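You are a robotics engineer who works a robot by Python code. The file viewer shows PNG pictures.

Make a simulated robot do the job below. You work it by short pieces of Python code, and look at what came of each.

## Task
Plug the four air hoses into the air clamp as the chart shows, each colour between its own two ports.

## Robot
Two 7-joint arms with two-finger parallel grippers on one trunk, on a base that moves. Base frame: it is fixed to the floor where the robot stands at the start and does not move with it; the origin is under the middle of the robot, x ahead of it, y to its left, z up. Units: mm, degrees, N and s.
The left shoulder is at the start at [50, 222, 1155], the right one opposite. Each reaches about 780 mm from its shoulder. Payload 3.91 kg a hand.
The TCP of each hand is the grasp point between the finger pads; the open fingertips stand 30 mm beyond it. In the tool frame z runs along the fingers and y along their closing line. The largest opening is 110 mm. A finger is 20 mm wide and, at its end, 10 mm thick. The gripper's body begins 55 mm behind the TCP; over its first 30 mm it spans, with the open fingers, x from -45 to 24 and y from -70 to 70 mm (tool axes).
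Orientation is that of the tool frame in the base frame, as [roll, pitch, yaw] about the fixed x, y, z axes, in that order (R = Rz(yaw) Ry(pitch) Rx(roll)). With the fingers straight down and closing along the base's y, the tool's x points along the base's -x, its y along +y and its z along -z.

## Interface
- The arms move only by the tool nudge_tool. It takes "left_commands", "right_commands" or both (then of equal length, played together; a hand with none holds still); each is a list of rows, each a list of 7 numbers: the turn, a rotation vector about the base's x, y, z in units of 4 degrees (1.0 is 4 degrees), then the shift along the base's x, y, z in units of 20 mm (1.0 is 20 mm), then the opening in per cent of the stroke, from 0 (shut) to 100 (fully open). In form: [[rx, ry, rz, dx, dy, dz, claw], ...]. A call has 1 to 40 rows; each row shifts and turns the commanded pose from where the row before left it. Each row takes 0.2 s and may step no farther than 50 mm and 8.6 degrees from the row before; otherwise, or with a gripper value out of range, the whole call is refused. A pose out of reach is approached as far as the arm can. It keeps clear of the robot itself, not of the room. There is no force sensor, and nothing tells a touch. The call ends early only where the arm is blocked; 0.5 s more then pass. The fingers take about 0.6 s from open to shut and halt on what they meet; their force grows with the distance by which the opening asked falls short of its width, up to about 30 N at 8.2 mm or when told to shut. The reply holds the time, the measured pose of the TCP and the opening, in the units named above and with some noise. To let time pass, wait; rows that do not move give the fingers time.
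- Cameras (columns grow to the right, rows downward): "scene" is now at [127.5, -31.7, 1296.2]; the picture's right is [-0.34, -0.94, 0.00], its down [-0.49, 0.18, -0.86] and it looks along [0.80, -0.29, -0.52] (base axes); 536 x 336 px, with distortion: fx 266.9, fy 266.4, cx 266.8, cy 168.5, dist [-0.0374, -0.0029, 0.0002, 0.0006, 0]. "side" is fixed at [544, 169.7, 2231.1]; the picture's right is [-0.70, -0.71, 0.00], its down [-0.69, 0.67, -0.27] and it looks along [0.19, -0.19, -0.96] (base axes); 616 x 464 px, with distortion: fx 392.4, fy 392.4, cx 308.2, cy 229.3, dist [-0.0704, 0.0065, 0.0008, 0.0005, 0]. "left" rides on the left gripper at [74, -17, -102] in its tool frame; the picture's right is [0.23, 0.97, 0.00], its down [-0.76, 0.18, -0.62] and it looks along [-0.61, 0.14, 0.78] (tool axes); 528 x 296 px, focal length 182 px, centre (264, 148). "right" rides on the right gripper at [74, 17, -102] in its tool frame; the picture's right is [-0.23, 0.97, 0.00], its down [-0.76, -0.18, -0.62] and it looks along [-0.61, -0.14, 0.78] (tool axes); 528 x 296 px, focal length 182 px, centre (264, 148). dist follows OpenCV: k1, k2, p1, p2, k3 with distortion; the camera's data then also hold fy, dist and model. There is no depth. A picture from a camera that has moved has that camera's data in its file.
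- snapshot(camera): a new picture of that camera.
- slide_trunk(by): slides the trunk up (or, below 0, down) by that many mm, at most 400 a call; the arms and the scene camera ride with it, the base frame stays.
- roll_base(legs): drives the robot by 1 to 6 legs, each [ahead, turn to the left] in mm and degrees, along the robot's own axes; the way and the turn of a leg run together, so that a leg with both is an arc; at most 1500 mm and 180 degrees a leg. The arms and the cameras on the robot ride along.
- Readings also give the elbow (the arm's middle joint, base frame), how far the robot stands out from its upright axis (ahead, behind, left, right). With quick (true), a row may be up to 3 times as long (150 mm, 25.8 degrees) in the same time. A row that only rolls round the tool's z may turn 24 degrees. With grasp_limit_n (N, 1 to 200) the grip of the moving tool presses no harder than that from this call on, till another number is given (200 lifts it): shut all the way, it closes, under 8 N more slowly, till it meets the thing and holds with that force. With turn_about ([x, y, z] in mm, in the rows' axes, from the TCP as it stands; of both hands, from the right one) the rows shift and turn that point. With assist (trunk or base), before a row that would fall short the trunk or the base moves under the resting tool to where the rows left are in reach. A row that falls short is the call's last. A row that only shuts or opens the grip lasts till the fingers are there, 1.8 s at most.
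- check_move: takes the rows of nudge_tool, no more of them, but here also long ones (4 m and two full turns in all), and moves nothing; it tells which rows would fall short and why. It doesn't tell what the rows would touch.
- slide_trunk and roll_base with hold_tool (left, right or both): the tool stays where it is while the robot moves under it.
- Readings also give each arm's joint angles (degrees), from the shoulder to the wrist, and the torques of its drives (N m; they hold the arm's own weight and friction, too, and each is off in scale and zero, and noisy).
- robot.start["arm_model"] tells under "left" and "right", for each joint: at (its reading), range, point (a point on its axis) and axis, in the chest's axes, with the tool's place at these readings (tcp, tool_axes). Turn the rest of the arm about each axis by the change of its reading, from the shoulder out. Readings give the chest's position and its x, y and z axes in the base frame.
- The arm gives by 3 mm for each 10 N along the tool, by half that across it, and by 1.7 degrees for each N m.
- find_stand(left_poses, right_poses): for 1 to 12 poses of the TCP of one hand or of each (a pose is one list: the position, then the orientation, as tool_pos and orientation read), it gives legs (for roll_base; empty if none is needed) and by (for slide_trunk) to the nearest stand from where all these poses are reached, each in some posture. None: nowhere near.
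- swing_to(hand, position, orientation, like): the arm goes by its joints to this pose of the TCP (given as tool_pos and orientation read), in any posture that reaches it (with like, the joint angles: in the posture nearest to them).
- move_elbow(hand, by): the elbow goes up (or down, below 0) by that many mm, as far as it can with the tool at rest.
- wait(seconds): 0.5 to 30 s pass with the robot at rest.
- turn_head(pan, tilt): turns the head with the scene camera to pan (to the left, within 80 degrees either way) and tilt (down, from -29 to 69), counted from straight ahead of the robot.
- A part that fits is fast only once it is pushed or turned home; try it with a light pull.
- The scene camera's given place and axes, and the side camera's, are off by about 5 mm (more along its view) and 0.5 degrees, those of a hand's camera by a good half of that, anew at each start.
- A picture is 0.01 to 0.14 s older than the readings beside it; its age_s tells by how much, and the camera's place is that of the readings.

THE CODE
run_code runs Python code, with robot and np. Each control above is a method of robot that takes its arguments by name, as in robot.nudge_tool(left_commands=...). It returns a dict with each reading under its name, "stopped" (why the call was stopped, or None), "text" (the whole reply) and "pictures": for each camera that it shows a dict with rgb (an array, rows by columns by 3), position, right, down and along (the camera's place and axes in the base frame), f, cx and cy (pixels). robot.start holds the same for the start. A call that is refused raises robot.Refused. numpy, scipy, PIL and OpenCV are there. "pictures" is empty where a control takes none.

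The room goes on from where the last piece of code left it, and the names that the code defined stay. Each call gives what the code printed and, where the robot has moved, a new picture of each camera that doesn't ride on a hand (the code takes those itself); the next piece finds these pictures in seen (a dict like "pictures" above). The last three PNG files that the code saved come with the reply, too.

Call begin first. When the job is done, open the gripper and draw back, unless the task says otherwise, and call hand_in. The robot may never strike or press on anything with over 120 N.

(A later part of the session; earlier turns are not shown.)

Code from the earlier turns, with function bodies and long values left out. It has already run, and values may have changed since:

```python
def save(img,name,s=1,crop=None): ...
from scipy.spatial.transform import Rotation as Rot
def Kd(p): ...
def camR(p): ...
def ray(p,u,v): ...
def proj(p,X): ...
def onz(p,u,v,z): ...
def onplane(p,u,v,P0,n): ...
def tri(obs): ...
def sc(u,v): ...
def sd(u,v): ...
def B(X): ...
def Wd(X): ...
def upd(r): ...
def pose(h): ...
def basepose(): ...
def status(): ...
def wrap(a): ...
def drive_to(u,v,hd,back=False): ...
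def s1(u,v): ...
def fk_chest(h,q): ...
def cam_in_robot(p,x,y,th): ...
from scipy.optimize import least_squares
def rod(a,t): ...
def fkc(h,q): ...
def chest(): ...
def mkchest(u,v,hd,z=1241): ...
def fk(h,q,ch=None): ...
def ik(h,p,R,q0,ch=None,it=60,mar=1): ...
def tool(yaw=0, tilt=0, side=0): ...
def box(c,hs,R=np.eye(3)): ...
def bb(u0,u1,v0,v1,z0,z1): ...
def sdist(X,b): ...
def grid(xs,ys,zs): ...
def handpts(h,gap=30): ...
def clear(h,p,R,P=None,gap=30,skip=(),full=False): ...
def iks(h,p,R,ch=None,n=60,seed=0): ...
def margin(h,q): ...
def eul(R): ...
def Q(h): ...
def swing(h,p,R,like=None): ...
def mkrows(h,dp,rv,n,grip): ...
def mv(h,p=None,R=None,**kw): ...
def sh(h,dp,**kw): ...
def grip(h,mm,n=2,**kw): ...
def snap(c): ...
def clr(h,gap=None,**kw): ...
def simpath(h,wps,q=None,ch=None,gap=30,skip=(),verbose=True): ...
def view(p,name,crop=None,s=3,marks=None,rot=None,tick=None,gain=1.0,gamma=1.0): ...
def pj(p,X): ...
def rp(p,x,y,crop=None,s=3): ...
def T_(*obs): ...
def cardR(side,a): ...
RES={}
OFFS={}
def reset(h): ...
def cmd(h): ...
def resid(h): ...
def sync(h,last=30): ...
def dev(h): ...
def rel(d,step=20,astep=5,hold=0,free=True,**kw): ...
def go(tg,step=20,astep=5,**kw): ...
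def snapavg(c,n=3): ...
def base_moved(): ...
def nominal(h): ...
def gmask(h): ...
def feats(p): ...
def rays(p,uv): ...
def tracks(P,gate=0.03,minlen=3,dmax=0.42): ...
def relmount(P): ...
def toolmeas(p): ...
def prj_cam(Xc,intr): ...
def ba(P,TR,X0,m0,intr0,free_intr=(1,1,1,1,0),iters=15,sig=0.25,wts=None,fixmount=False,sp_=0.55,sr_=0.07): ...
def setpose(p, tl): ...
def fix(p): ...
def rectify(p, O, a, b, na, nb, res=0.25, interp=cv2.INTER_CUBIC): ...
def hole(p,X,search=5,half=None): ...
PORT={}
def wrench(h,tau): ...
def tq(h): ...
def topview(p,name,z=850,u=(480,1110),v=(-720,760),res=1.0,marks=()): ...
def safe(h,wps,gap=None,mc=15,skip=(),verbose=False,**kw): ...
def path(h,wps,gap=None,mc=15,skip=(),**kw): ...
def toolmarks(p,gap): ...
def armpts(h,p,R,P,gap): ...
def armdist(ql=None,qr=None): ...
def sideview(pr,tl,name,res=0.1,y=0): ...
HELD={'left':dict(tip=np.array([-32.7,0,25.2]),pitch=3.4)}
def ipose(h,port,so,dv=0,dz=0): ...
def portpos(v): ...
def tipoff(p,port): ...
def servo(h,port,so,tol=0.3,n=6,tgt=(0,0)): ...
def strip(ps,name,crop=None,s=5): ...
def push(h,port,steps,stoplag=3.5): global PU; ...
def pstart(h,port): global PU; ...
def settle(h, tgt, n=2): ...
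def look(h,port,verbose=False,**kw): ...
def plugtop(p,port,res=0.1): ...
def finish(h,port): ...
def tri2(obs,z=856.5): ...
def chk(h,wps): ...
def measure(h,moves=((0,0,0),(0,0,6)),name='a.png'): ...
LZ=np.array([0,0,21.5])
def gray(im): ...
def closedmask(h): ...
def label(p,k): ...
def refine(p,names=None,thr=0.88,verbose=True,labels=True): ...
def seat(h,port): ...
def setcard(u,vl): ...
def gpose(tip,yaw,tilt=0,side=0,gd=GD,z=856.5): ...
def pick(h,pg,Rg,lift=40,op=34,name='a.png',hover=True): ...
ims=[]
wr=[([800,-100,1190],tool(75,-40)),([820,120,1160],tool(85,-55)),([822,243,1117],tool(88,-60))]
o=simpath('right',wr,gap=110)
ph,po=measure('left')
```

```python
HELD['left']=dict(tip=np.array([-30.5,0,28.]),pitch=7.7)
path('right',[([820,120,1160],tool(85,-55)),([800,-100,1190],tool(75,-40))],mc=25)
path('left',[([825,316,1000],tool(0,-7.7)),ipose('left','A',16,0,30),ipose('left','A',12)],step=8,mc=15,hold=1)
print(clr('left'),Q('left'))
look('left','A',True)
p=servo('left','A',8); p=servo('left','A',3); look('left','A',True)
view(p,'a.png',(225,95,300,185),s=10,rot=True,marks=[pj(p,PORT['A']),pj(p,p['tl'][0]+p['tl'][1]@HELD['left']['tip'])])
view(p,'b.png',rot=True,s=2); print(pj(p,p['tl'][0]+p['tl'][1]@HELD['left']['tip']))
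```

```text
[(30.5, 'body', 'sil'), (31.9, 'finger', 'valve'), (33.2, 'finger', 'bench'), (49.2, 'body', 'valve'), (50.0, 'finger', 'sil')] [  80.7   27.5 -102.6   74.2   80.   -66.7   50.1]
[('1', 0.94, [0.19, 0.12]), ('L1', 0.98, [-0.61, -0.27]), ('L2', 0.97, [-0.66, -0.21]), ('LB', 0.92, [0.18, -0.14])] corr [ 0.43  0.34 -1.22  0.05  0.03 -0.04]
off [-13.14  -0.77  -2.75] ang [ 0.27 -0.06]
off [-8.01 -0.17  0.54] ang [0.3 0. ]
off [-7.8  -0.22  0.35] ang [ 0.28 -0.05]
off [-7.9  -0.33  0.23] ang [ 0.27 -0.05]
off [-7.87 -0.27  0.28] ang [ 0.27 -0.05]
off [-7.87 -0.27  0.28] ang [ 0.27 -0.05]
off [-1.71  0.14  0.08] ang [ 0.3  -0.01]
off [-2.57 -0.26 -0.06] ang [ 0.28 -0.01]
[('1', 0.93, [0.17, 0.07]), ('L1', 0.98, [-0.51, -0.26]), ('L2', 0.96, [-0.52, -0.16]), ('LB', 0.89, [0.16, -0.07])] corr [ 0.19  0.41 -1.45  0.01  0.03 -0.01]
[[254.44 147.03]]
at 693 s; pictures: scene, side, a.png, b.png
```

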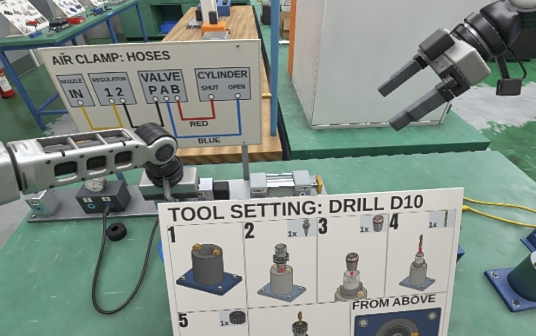

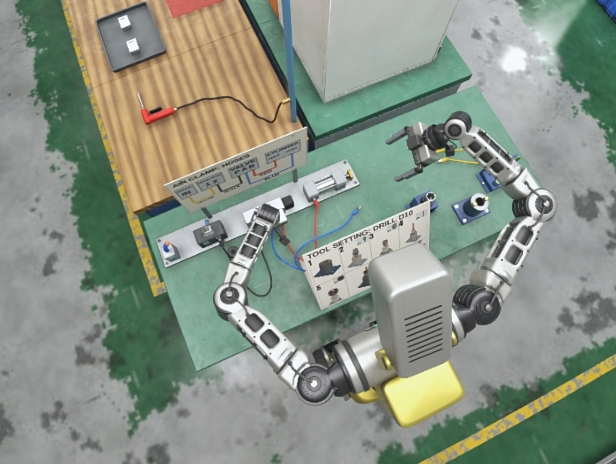

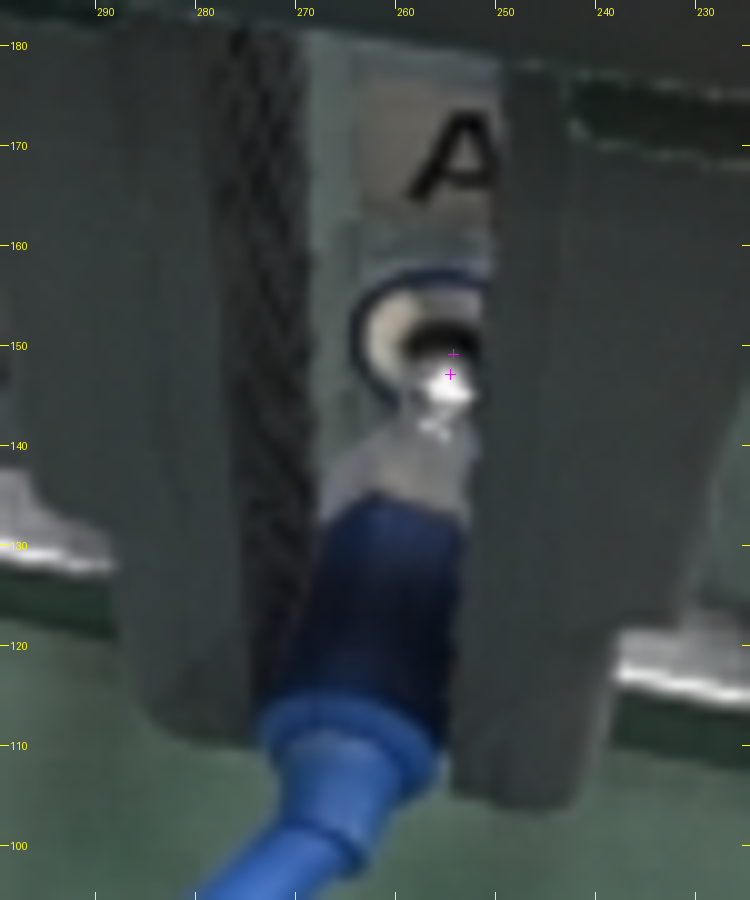

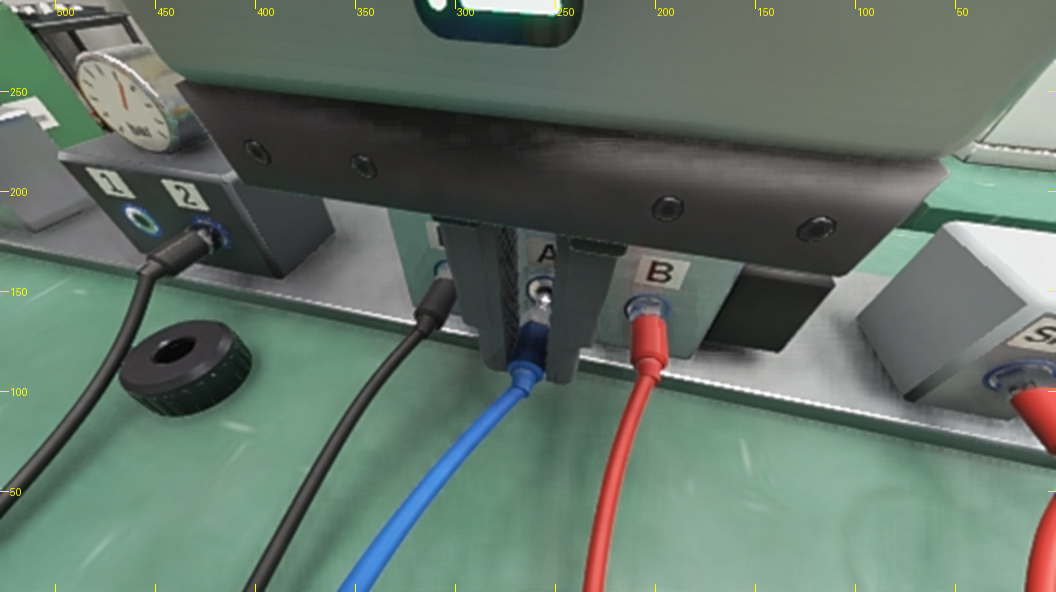

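```python
ps,ok=seat('left','A'); strip(ps[-12:],'a.png')
if ok:
    finish('left','A')
    path('left',[([815,350,1060],tool(0,-5)),([760,450,1180],tool(0,0))],mc=20); grip('left',110)
```

```text
cmd -0.6 off [-1.92  0.37  0.18] lag 1.3 ang [ 0.29 -0.03] F [ 2.52 -1.87 -1.03] gap 12.9
cmd 1.4 off [ 0.15  0.03 -0.02] lag 1.3 ang [ 0.29 -0.08] F [ 1.88 -2.16 -1.4 ] gap 12.9
cmd 3.4 off [ 2.14  0.07 -0.22] lag 1.3 ang [ 0.31 -0.04] F [ 2.69 -2.8  -1.2 ] gap 12.9
cmd 5.4 off [ 3.47  0.11 -0.33] lag 2.0 ang [ 0.32 -0.05] F [ 3.5  -2.38 -3.26] gap 12.9
cmd 7.4 off [ 4.59  0.06 -0.38] lag 2.8 ang [ 0.39 -0.16] F [ 8.91 -3.57 -3.98] gap 12.9
cmd 9.4 off [ 7.07  0.18 -0.16] lag 2.4 ang [ 0.43 -0.2 ] F [ 9.08 -3.81 -3.88] gap 12.9
cmd 11.4 off [ 7.33  0.16 -0.11] lag 4.1 ang [ 0.37 -0.21] F [11.38 -4.08 -4.31] gap 12.9
cmd 12.7 off [ 7.84  0.14 -0.12] lag 4.9 ang [ 0.39 -0.4 ] F [ 7.54 -3.25 -2.78] gap 12.9
cmd 14.0 off [ 8.46  0.1  -0.18] lag 5.6 ang [ 0.12 -0.71] F [12.95 -3.14 -4.76] gap 12.9
cmd 15.3 off [ 8.91 -0.16 -0.17] lag 6.4 ang [ 0.3  -0.92] F [18.28 -4.65 -5.77] gap 12.9
cmd 16.6 off [ 8.96 -0.17 -0.18] lag 7.7 ang [ 0.14 -1.03] F [17.9  -4.36 -5.12] gap 12.9
cmd 17.9 off [12.5  -0.   -0.15] lag 5.4 ang [ 0.09 -0.79] F [14.92 -4.21 -4.45] gap 12.9
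cmd 19.2 off [13.2   0.22 -0.36] lag 6.0 ang [ 0.16 -0.82] F [15.08 -3.84 -4.5 ] gap 12.9
cmd 20.5 off [13.52  0.14 -0.54] lag 7.0 ang [ 0.13 -0.91] F [19.2  -5.07 -5.66] gap 12.9
cmd 21.8 off [13.28 -0.19 -0.26] lag 8.5 ang [ 0.11 -1.03] F [14.61 -3.82 -3.71] gap 12.9
HOME
cmd 17.6 off [13.08 -0.29 -0.09] lag 4.5 ang [ 0.03 -0.63] F [ 8.64 -2.6  -2.21] gap 12.9
cmd 13.3 off [13.37 -0.16 -0.15] lag -0.1 ang [0.08 0.01] F [-4.99  0.06 -0.55] gap 12.9
cmd 10.9 off [13.08 -0.12  0.02] lag -2.2 ang [-0.02  0.26] F [-7.8   0.24  1.12] gap 12.9
cmd 8.7 off [13.28 -0.06 -0.11] lag -4.6 ang [0.05 0.61] F [-13.64  -0.5    2.8 ] gap 12.9
cmd 13.3 off [13.11 -0.11 -0.05] lag 0.2 ang [-0.    0.01] F [ 0.09 -1.59 -0.46] gap 12.9
at 714 s; pictures: scene, side, a.png
```

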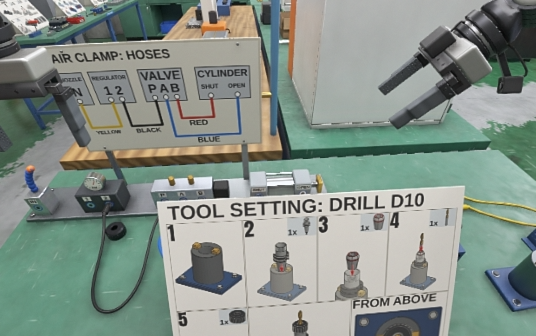

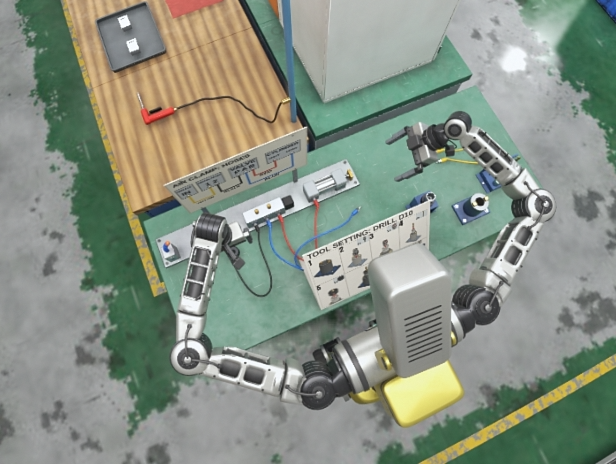

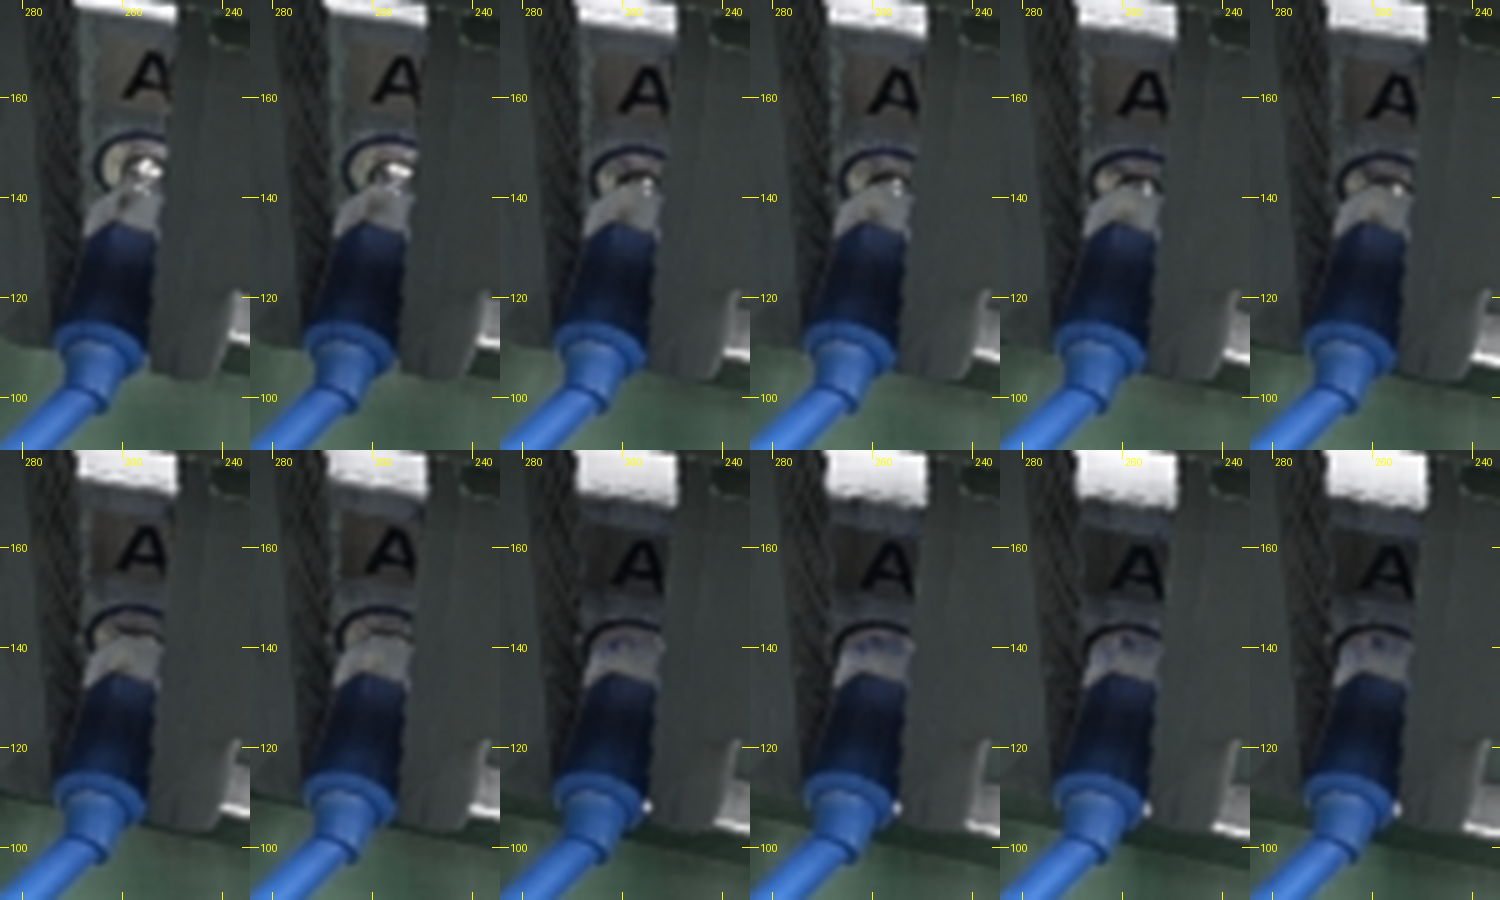

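```python
path('right',[([800,-110,1150],tool(50,-15)),([815,-70,1050],tool(10,0))],mc=25,hold=1); va=fix(snapavg('right'))
path('right',[([800,-20,1030],tool(-40,0)),([795,-10,975],tool(-60,-3))],mc=20,hold=1); vb=fix(snapavg('right')); sync('right',5)
ims=[np.array(topview(p,None,z=856.5,u=(730,840),v=(-80,70),res=0.19)) for p in (va,vb)]
save(np.hstack(ims),'a.png'); view(va,'b.png',rot=True,s=2); print(Q('right'),clr('right'))
```

```text
[ 101.5   30.2 -121.7   87.3   98.8  -65.7  114.1] [(27.9, 'finger', 'cyl'), (58.2, 'body', 'card'), (66.1, 'fore', 'card'), (70.0, 'finger', 'rib2'), (81.8, 'wrist', 'card')]
at 723 s; pictures: scene, side, a.png, b.png
```

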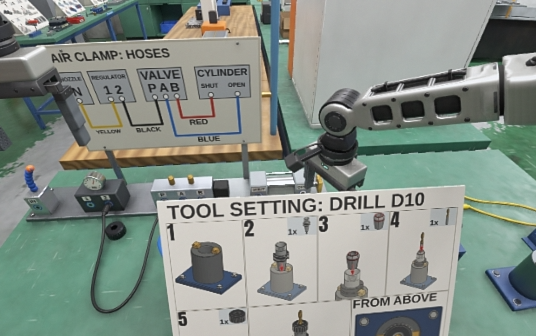

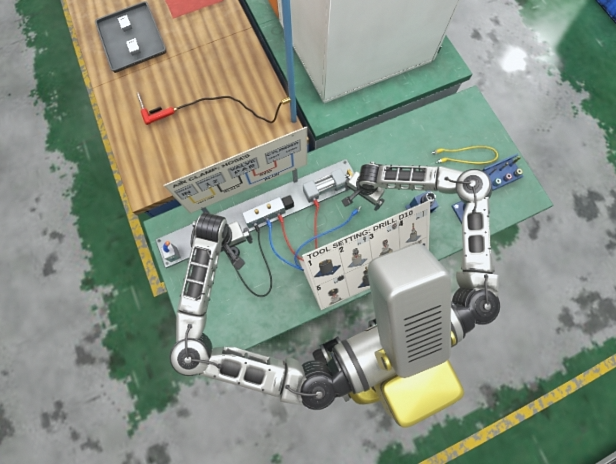

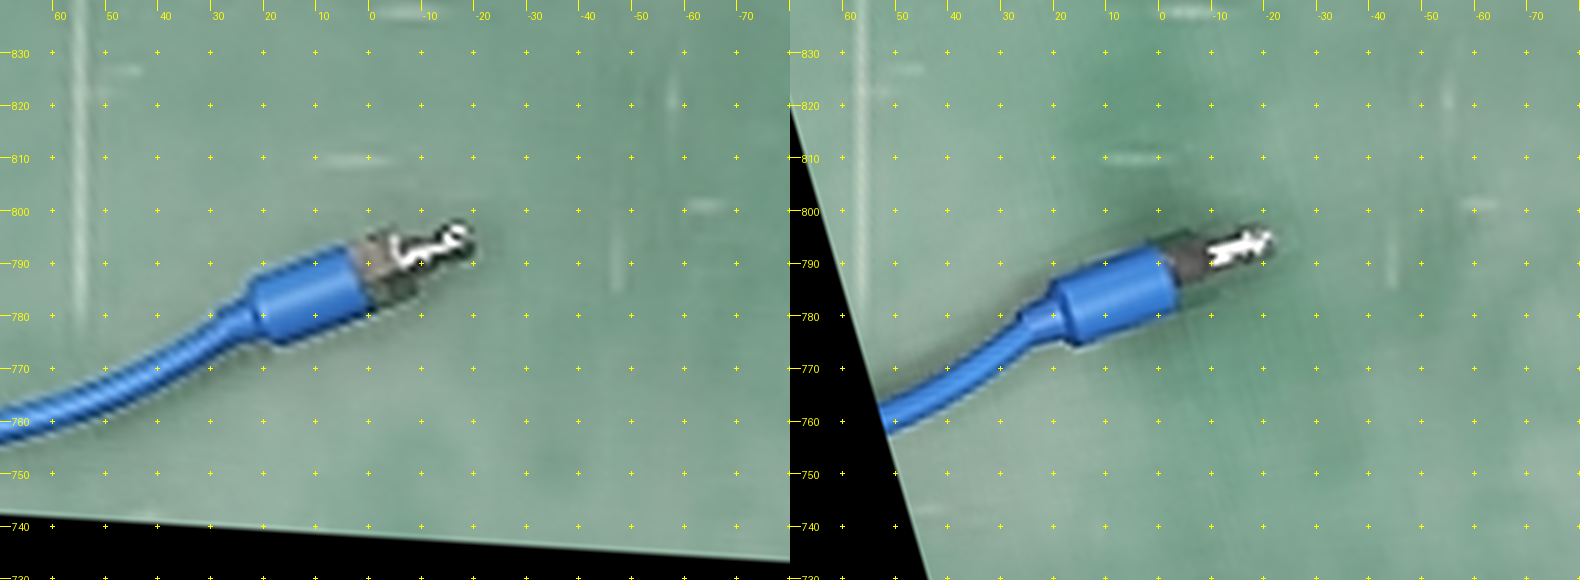

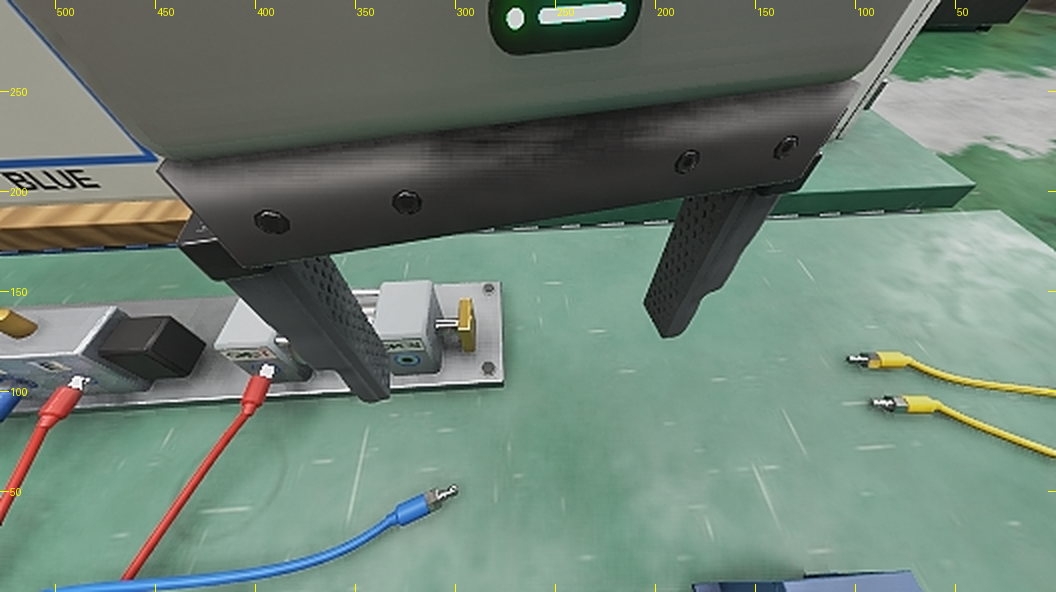

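```python
pg,Rg=gpose([795,-20.7],-70.2,-4,-3)
grip('right',34); path('right',[(pg+[5,0,90],Rg)],mc=20)
upd(robot.move_elbow(hand='right',by=20)); RES['right'].append(resid('right')); sync('right',3)
o=simpath('right',[(pg+[0,0,50],Rg),(pg,Rg)],gap=34,skip=('bench',)); assert o[-1][2][0]>12
pick('right',pg,Rg,name='c.png')
path('right',[([810,20,980],tool(-35,-4)),([825,60,1050],tool(3,-4))],mc=20,step=10)
wl=[([790,340,1160],tool(-50,-30)),([820,250,1110],tool(-80,-55)),([822,142,1037],tool(-85,-60))]
o=simpath('left',wl,gap=110); print([armdist(ql=x[3]) for x in o])
```

```text
right [784.81  11.53 931.87] ok True margin 18.5 (48.0, 'fore', 'card') [  98.92   21.69 -128.48   82.86  103.01  -61.56  125.67]
right [784.81  11.53 881.87] ok True margin 17.0 (15.9, 'body', 'cyl') [  92.51   19.26 -130.02   77.73  100.78  -57.3   125.28]
settle [ 0.54 -0.21  1.19]
settle [-0.02  0.63  0.86]
[(2.6, 'finger', 'bench'), (16.3, 'fore', 'card'), (17.8, 'body', 'cyl')]
[785.54  11.37 881.9 ] [784.81  11.53 881.87]
gap 12.8
gap 12.7
left [ 790.  340. 1160.] ok True margin 14.5 (81.8, 'finger', 'card') [ 98.26  54.68 -83.77 102.67  98.56 -71.56  -1.82]
left [ 820.  250. 1110.] ok True margin 42.1 (70.0, 'finger', 'card') [ 77.24  44.63 -74.2   87.6  119.86 -55.61 -50.12]
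left [ 822.  142. 1037.] ok True margin 44.5 (73.6, 'finger', 'card') [ 68.74  28.21 -76.04  77.97 118.41 -46.76 -58.14]
[np.float64(155.50275116058626), np.float64(84.45448350350192), np.float64(35.42731489294373)]
at 737 s; pictures: scene, side, c.png
```

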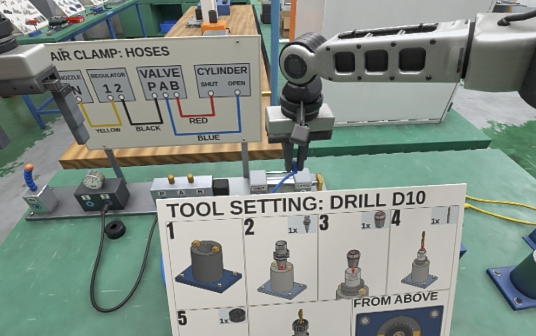

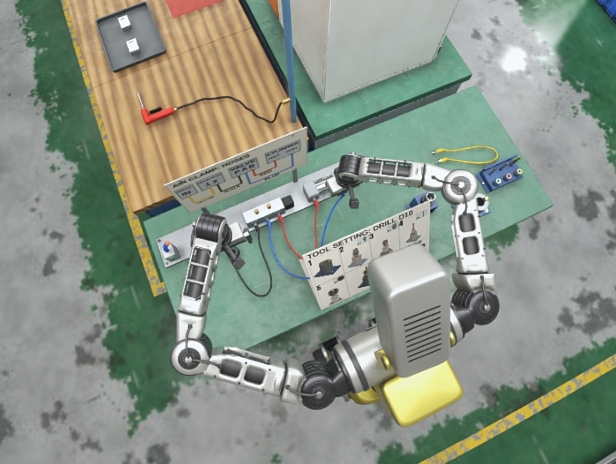

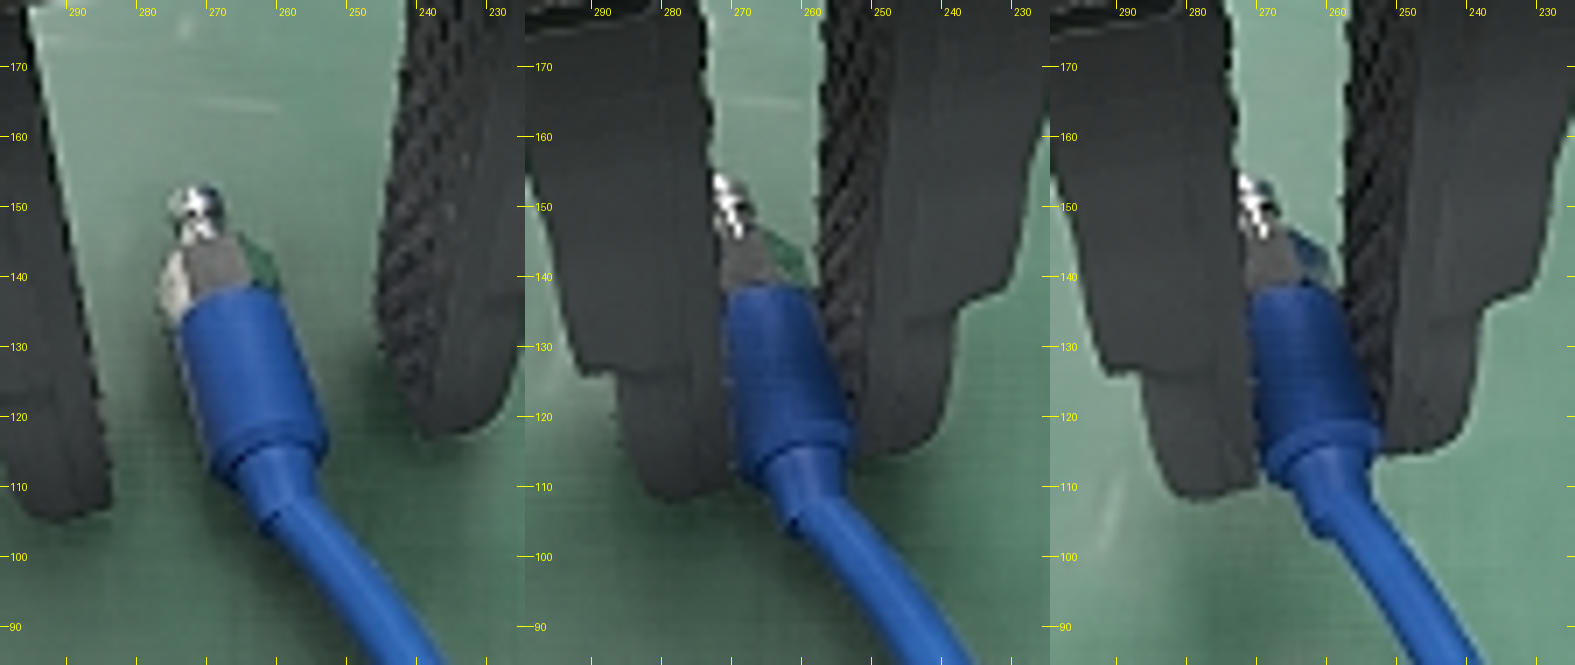

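```python
path('left',wl,hold=1,mc=20,step=12)
ph,po=measure('right'); view(po,'b.png',rot=True,s=2)
```

```text
cam in held frame [ 17.87 201.88  24.27]
cam in held frame [ 19.3  202.07  31.1 ]
at 747 s; pictures: scene, side, a.png, b.png
```

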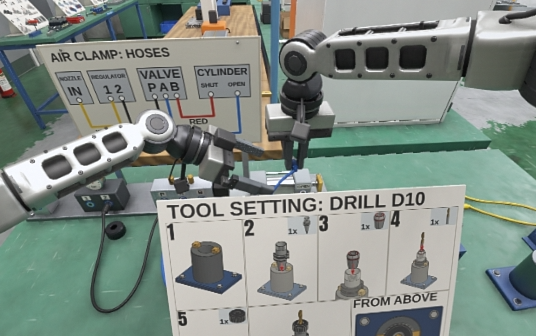

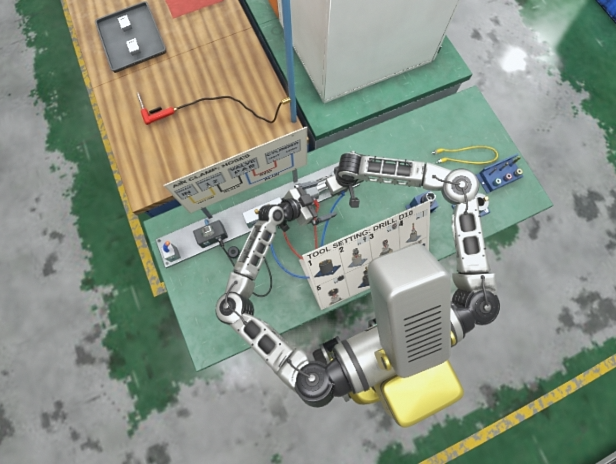

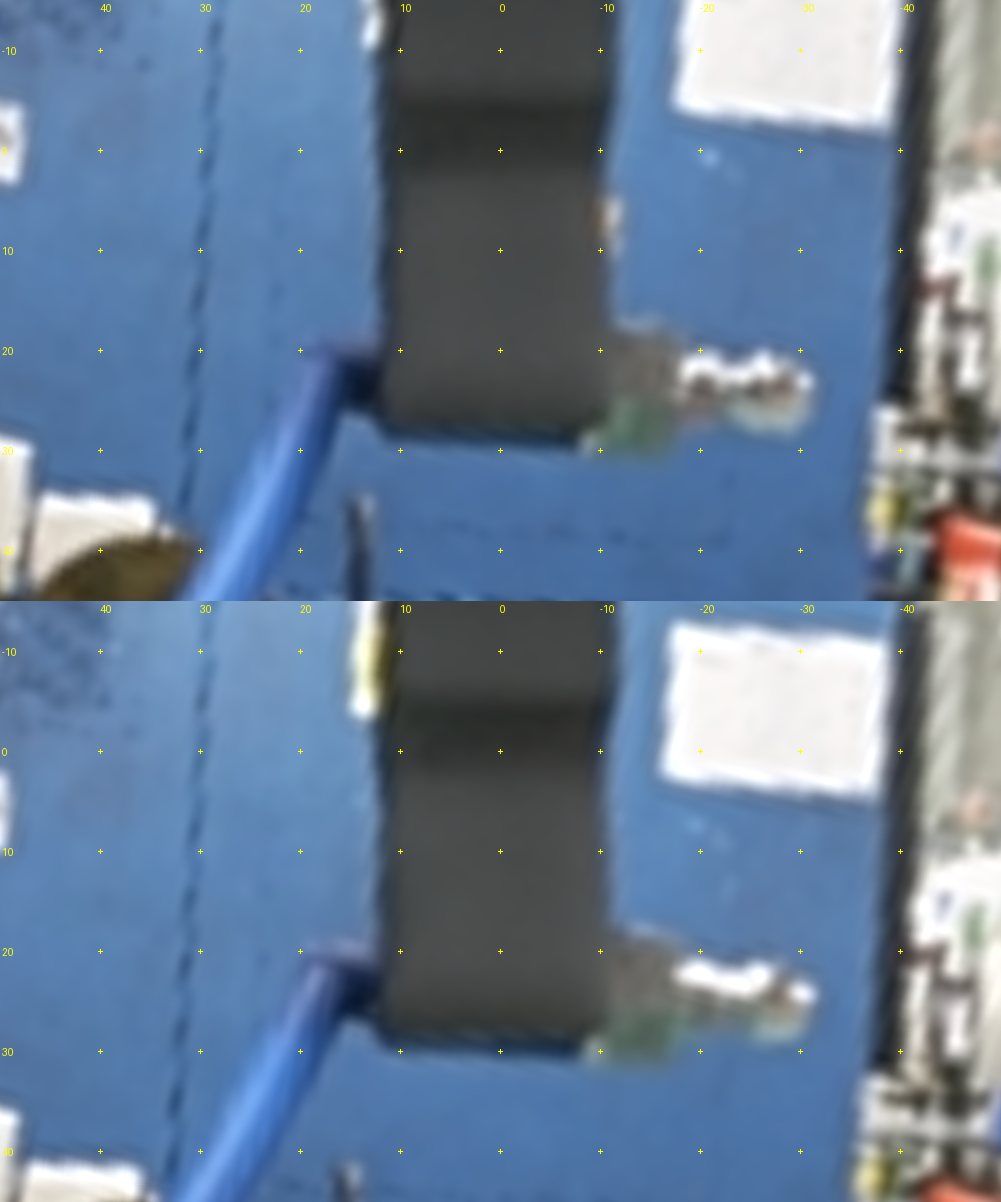

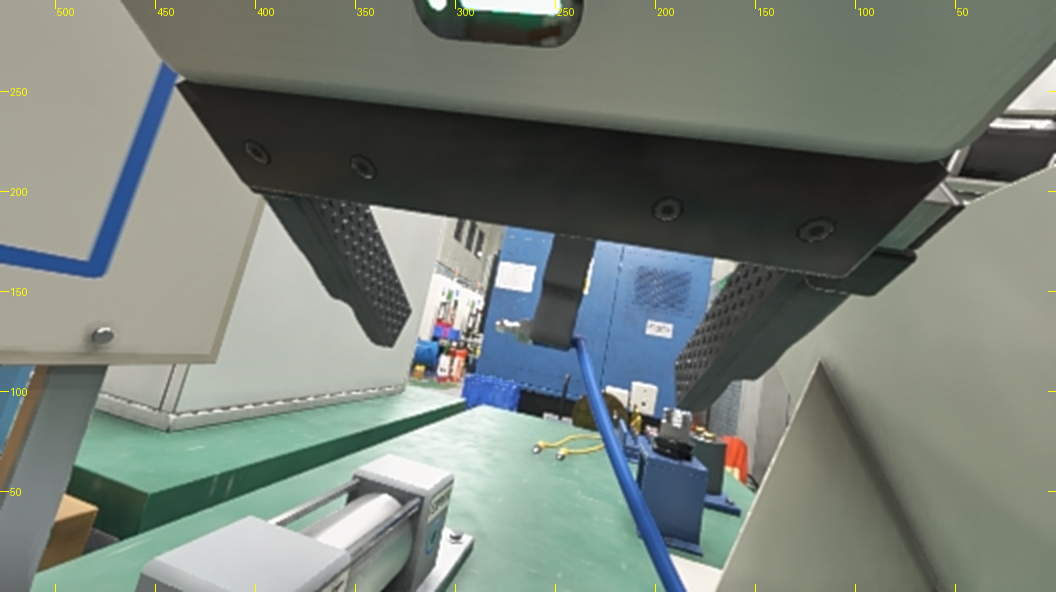

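```python
HELD['right']=dict(tip=np.array([-32,-0.5,26.3]),pitch=2.7)
path('left',[([820,250,1110],tool(-80,-55)),([790,340,1160],tool(-50,-30)),([760,450,1180],tool(0,0))],mc=15)
path('right',[([825,22,975],tool(0,-2.7)),ipose('right','OPEN',20,0,10),ipose('right','OPEN',12)],step=8,mc=15,hold=1)
print(clr('right'),Q('right'))
look('right','OPEN',True)
p=servo('right','OPEN',8,tol=0.5); p=servo('right','OPEN',3,tol=0.5); look('right','OPEN',True)
view(p,'a.png',(228,95,303,185),s=10,rot=True,marks=[pj(p,PORT['OPEN']),pj(p,p['tl'][0]+p['tl'][1]@HELD['right']['tip'])])
view(p,'b.png',rot=True,s=2); print(clr('right'),Q('right'),pj(p,p['tl'][0]+p['tl'][1]@HELD['right']['tip']))
```

```text
[(33.6, 'finger', 'cyl'), (34.2, 'fore', 'card'), (35.5, 'finger', 'bench'), (42.1, 'body', 'cyl'), (52.2, 'elbow', 'card')] [  87.5   21.4 -114.3   68.    96.2  -64.1   46.6]
[('LSHUT', 0.88, [-0.08, -0.09])] corr [-0.19 -0.37 -0.62 -0.02  0.01  0.  ]
off [-13.55   0.91  -0.93] ang [ 0.08 -0.63]
off [-7.61  0.15  0.46] ang [ 0.11 -0.65]
off [-7.61  0.15  0.46] ang [ 0.11 -0.65]
off [-3.1  -0.63 -1.23] ang [ 0.09 -0.57]
off [-3.63 -0.4   0.94] ang [ 0.12 -0.61]
off [-2.44 -0.39  0.86] ang [ 0.03 -0.59]
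off [-2.46 -0.06 -0.62] ang [ 0.05 -0.65]
off [-2.4  -0.03 -0.52] ang [ 0.05 -0.64]
[('LSHUT', 0.86, [0.06, 0.04])] corr [ 0.05  0.34  0.36  0.01 -0.    0.  ]
[(24.3, 'finger', 'cyl'), (36.5, 'fore', 'card'), (36.9, 'finger', 'bench'), (43.6, 'body', 'cyl'), (50.5, 'elbow', 'card')] [  88.    19.9 -115.4   64.6   98.6  -63.9   44.1] [[271.41 153.26]]
at 763 s; pictures: scene, side, a.png, b.png
```

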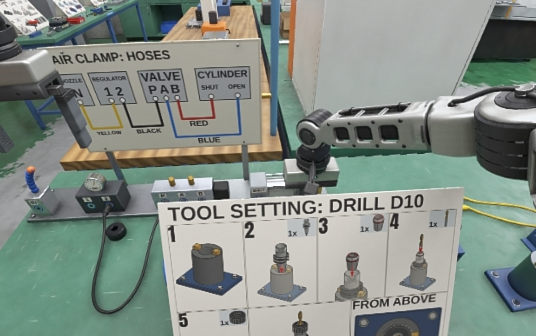

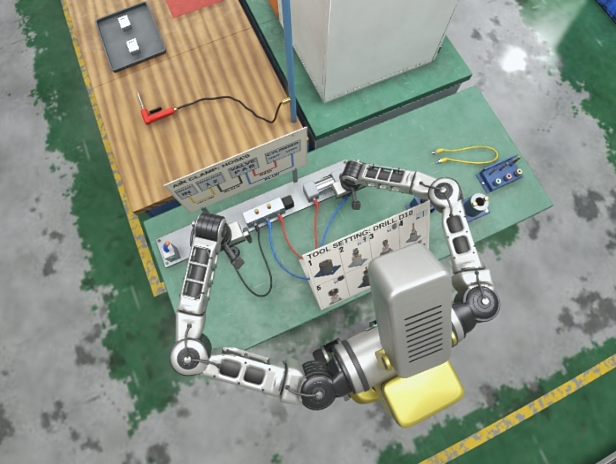

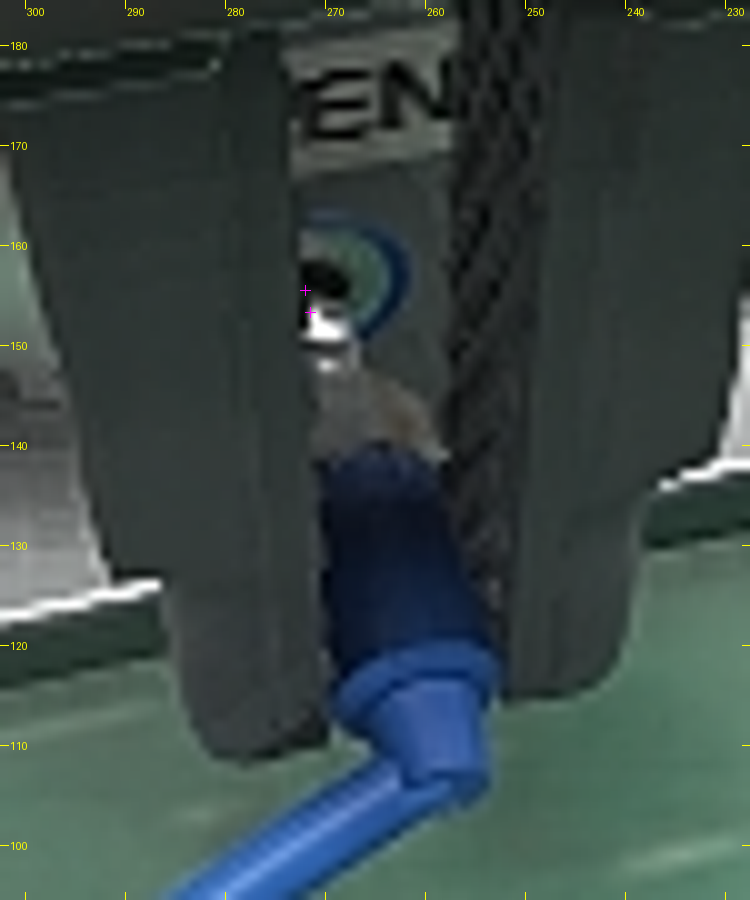

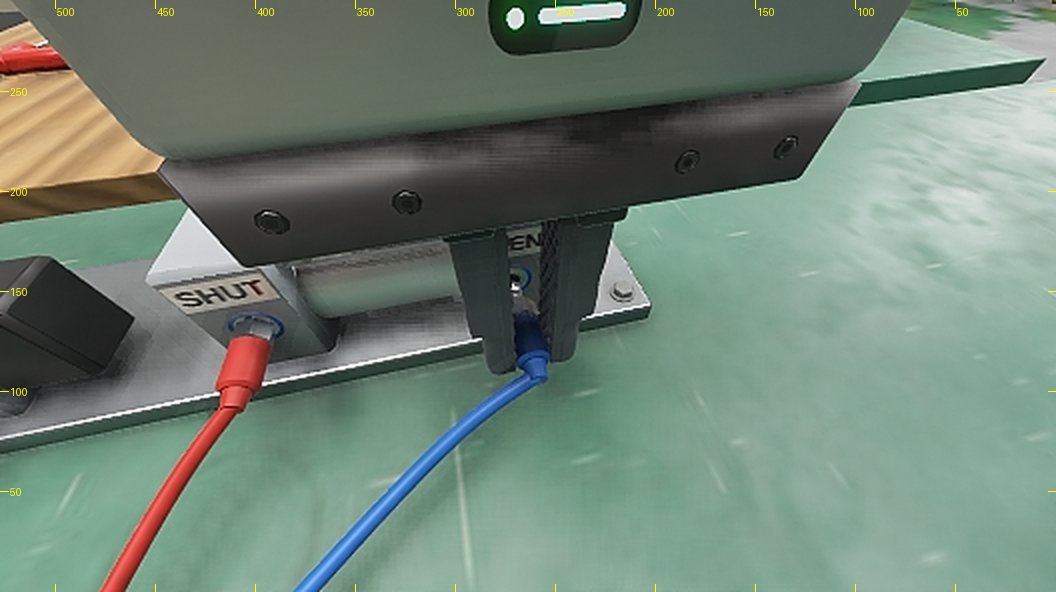

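```python
import inspect
LTHR=0.75
def refine(p,names=None,thr=0.88,verbose=True,labels=True):
    obs=[]
    for k in (PORT if names is None else names):
        uv=pj(p,PORT[k])[0]
        if not(8<uv[0]<520 and 8<uv[1]<200): continue
        Y,s,im=hole(p,PORT[k],search=4)
        if s>thr: obs.append((k,PORT[k],pj(p,Y)[0],s,0.15))
    if labels:
      for k in PORT:
        uv=pj(p,PORT[k]+LZ)[0]
        if not(15<uv[0]<512 and 12<uv[1]<215): continue
        o=label(p,k)
        if o is not None and o[1]>LTHR: obs.append(('L'+k,PORT[k]+LZ,pj(p,o[0])[0],o[1],0.3))
    tp,tR=toolmeas(p['raw'])
    def mk(x): return setpose(p,(tp+x[:3],Rot.from_rotvec(np.radians(x[3:])).as_matrix()@tR))
    def f(x):
        q=mk(x); return np.r_[np.concatenate([(pj(q,X)[0]-uv)/sg for k,X,uv,s,sg in obs]) if obs else [],x[:3]/0.7,x[3:]/0.1]
    r=least_squares(f,np.zeros(6),loss='soft_l1',f_scale=2.,x_scale=[1,1,1,.1,.1,.1]); q=mk(r.x); q['nobs']=len(obs)
    if verbose: print([(k,round(float(s),2),np.round(pj(q,X)[0]-uv,2).tolist()) for k,X,uv,s,sg in obs],'corr',r.x)
    return q
rel({'right':(np.zeros(3),np.radians([0,-0.7,0]))},hold=1,free=False)
look('right','OPEN',True)
p=servo('right','OPEN',3,tol=0.5)
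ps,ok=seat('right','OPEN'); strip(ps[-12:],'a.png'); print(clr('right'),[p['nobs'] for p in ps])
```

```text
[('LSHUT', 0.86, [-0.0, -0.04]), ('LOPEN', 0.75, [-0.04, 0.07])] corr [ 0.03 -0.3   0.14 -0.01 -0.    0.  ]
off [-3.54  0.07  1.21] ang [ 0.11 -0.1 ]
off [-2.02  0.16 -0.53] ang [ 0.12 -0.19]
off [-3.46  0.12  0.2 ] ang [ 0.09 -0.13]
cmd -1.5 off [-2.01  0.23 -0.26] lag 0.6 ang [ 0.09 -0.12] F [ 6.87  2.88 -2.54] gap 12.4
cmd 0.5 off [-0.15  0.42 -0.59] lag 0.7 ang [ 0.02 -0.1 ] F [ 8.43  3.13 -3.2 ] gap 12.4
cmd 2.5 off [2.76 0.06 0.26] lag -0.2 ang [-0.08  0.2 ] F [ 2.48  2.01 -0.01] gap 12.4
cmd 4.5 off [3.32 0.08 0.18] lag 1.2 ang [-0.06  0.09] F [11.27  4.06 -1.99] gap 12.4
cmd 6.5 off [ 3.75 -0.24  0.46] lag 2.8 ang [-0.07  0.02] F [10.82  4.75 -2.96] gap 12.4
cmd 8.5 off [5.81 0.05 0.1 ] lag 2.7 ang [-0.04  0.02] F [ 5.88  3.49 -1.57] gap 12.4
cmd 10.5 off [7.73 0.25 0.06] lag 2.8 ang [0.05 0.06] F [15.56  5.2  -4.1 ] gap 12.4
cmd 12.5 off [ 7.62 -0.2   0.34] lag 4.9 ang [-0.05 -0.3 ] F [18.25  4.68 -4.79] gap 12.4
cmd 13.8 off [ 7.94 -0.52  0.67] lag 5.9 ang [ 0.04 -0.49] F [21.29  5.83 -5.48] gap 12.4
cmd 15.1 off [ 8.61 -0.32  0.45] lag 6.5 ang [ 0.02 -0.56] F [22.35  5.59 -5.28] gap 12.4
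cmd 16.4 off [11.53 -0.01  0.14] lag 4.9 ang [-0.01 -0.47] F [18.85  4.75 -3.71] gap 12.4
cmd 17.7 off [11.76 -0.28  0.48] lag 6.0 ang [-0.02 -0.46] F [21.92  6.14 -5.02] gap 12.4
cmd 19.0 off [12.63 -0.4   0.61] lag 6.4 ang [-0.02 -0.47] F [23.36  6.53 -5.37] gap 12.4
cmd 20.3 off [12.96 -0.51  0.7 ] lag 7.4 ang [-0.03 -0.49] F [18.95  5.15 -4.18] gap 12.4
cmd 21.6 off [13.55  0.1  -0.13] lag 8.1 ang [-0.03 -0.74] F [25.22  5.69 -5.46] gap 12.4
cmd 22.9 off [13.54  0.09 -0.08] lag 9.4 ang [-0.02 -0.9 ] F [31.35  6.83 -7.22] gap 12.4
HOME
[(7.5, 'finger', 'cyl'), (33.1, 'fore', 'card'), (37.1, 'finger', 'bench'), (41.9, 'elbow', 'card'), (42.9, 'body', 'cyl')] [1, 1, 1, 1, 1, 1, 1, 1, 1, 1, 1, 1, 1, 1, 1, 1, 1]
at 773 s; pictures: scene, side, a.png
```

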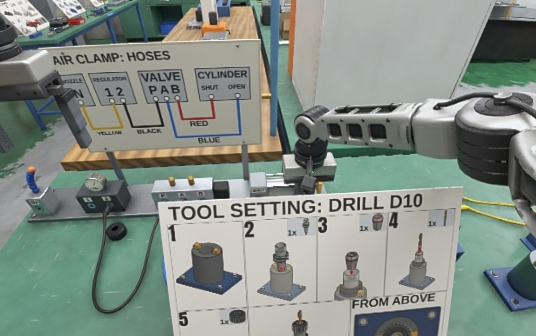

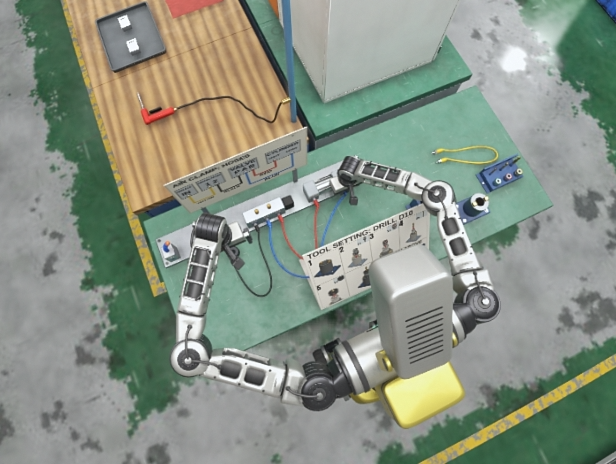

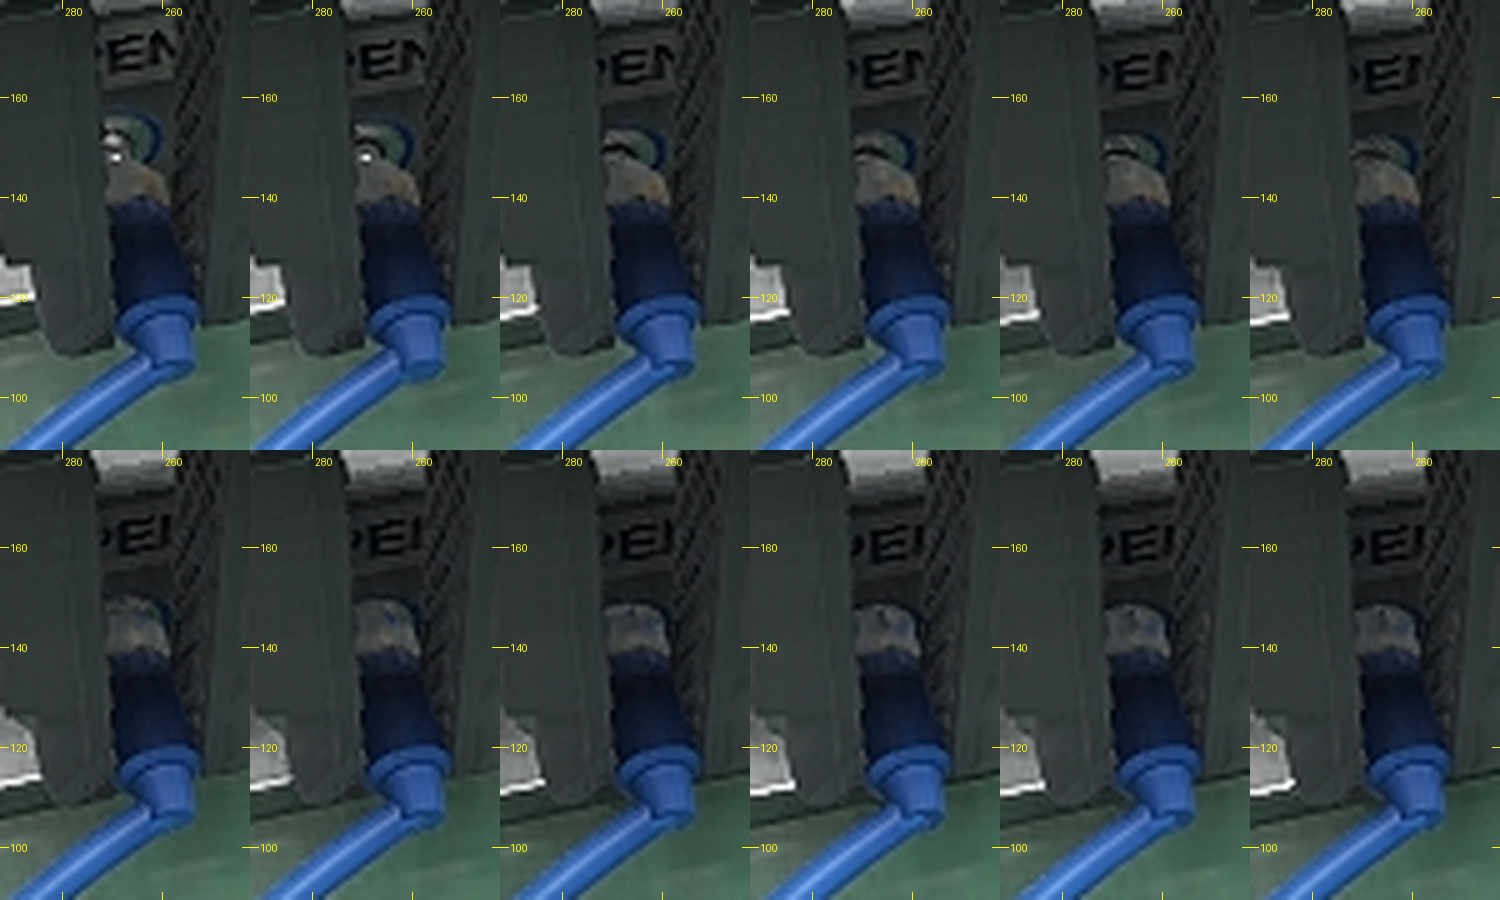

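```python
finish('right','OPEN')
path('right',[([820,10,1060],tool(0,0))],mc=15); grip('right',110)
path('right',[([800,-20,1130],tool(60,0)),([780,-10,1130],tool(100,-12))],mc=20,hold=1)
pr=fix(snapavg('right')); view(pr,'a.png',rot=True)
path('left',[([760,420,1150],tool(-50,-10)),([750,380,1130],tool(-95,-15))],mc=20,hold=1)
pl=fix(snapavg('left')); view(pl,'b.png',rot=True)
a=topview(pr,None,z=853,u=(500,920),v=(-170,520),res=0.9); b=topview(pl,None,z=853,u=(500,920),v=(-170,520),res=0.9); save(np.hstack([a,b]),'c.png')
```

```text
cmd 18.2 off [13.36 -0.17  0.43] lag 4.9 ang [-0.05 -0.3 ] F [10.52  3.73 -1.81] gap 12.4
cmd 13.5 off [13.32 -0.14  0.16] lag 0.2 ang [0.01 0.2 ] F [2.36 0.94 2.1 ] gap 12.4
cmd 11.1 off [13.02 -0.41  0.65] lag -1.9 ang [0.   0.42] F [-4.61  0.06  3.93] gap 12.4
cmd 8.9 off [13.18 -0.27  0.47] lag -4.2 ang [-0.11  0.8 ] F [-8.24  0.34  3.15] gap 12.4
cmd 13.2 off [13.37 -0.09  0.18] lag -0.2 ang [-0.06  0.44] F [-3.54  0.36  1.06] gap 12.4
at 794 s; pictures: scene, side, a.png, b.png, c.png
```

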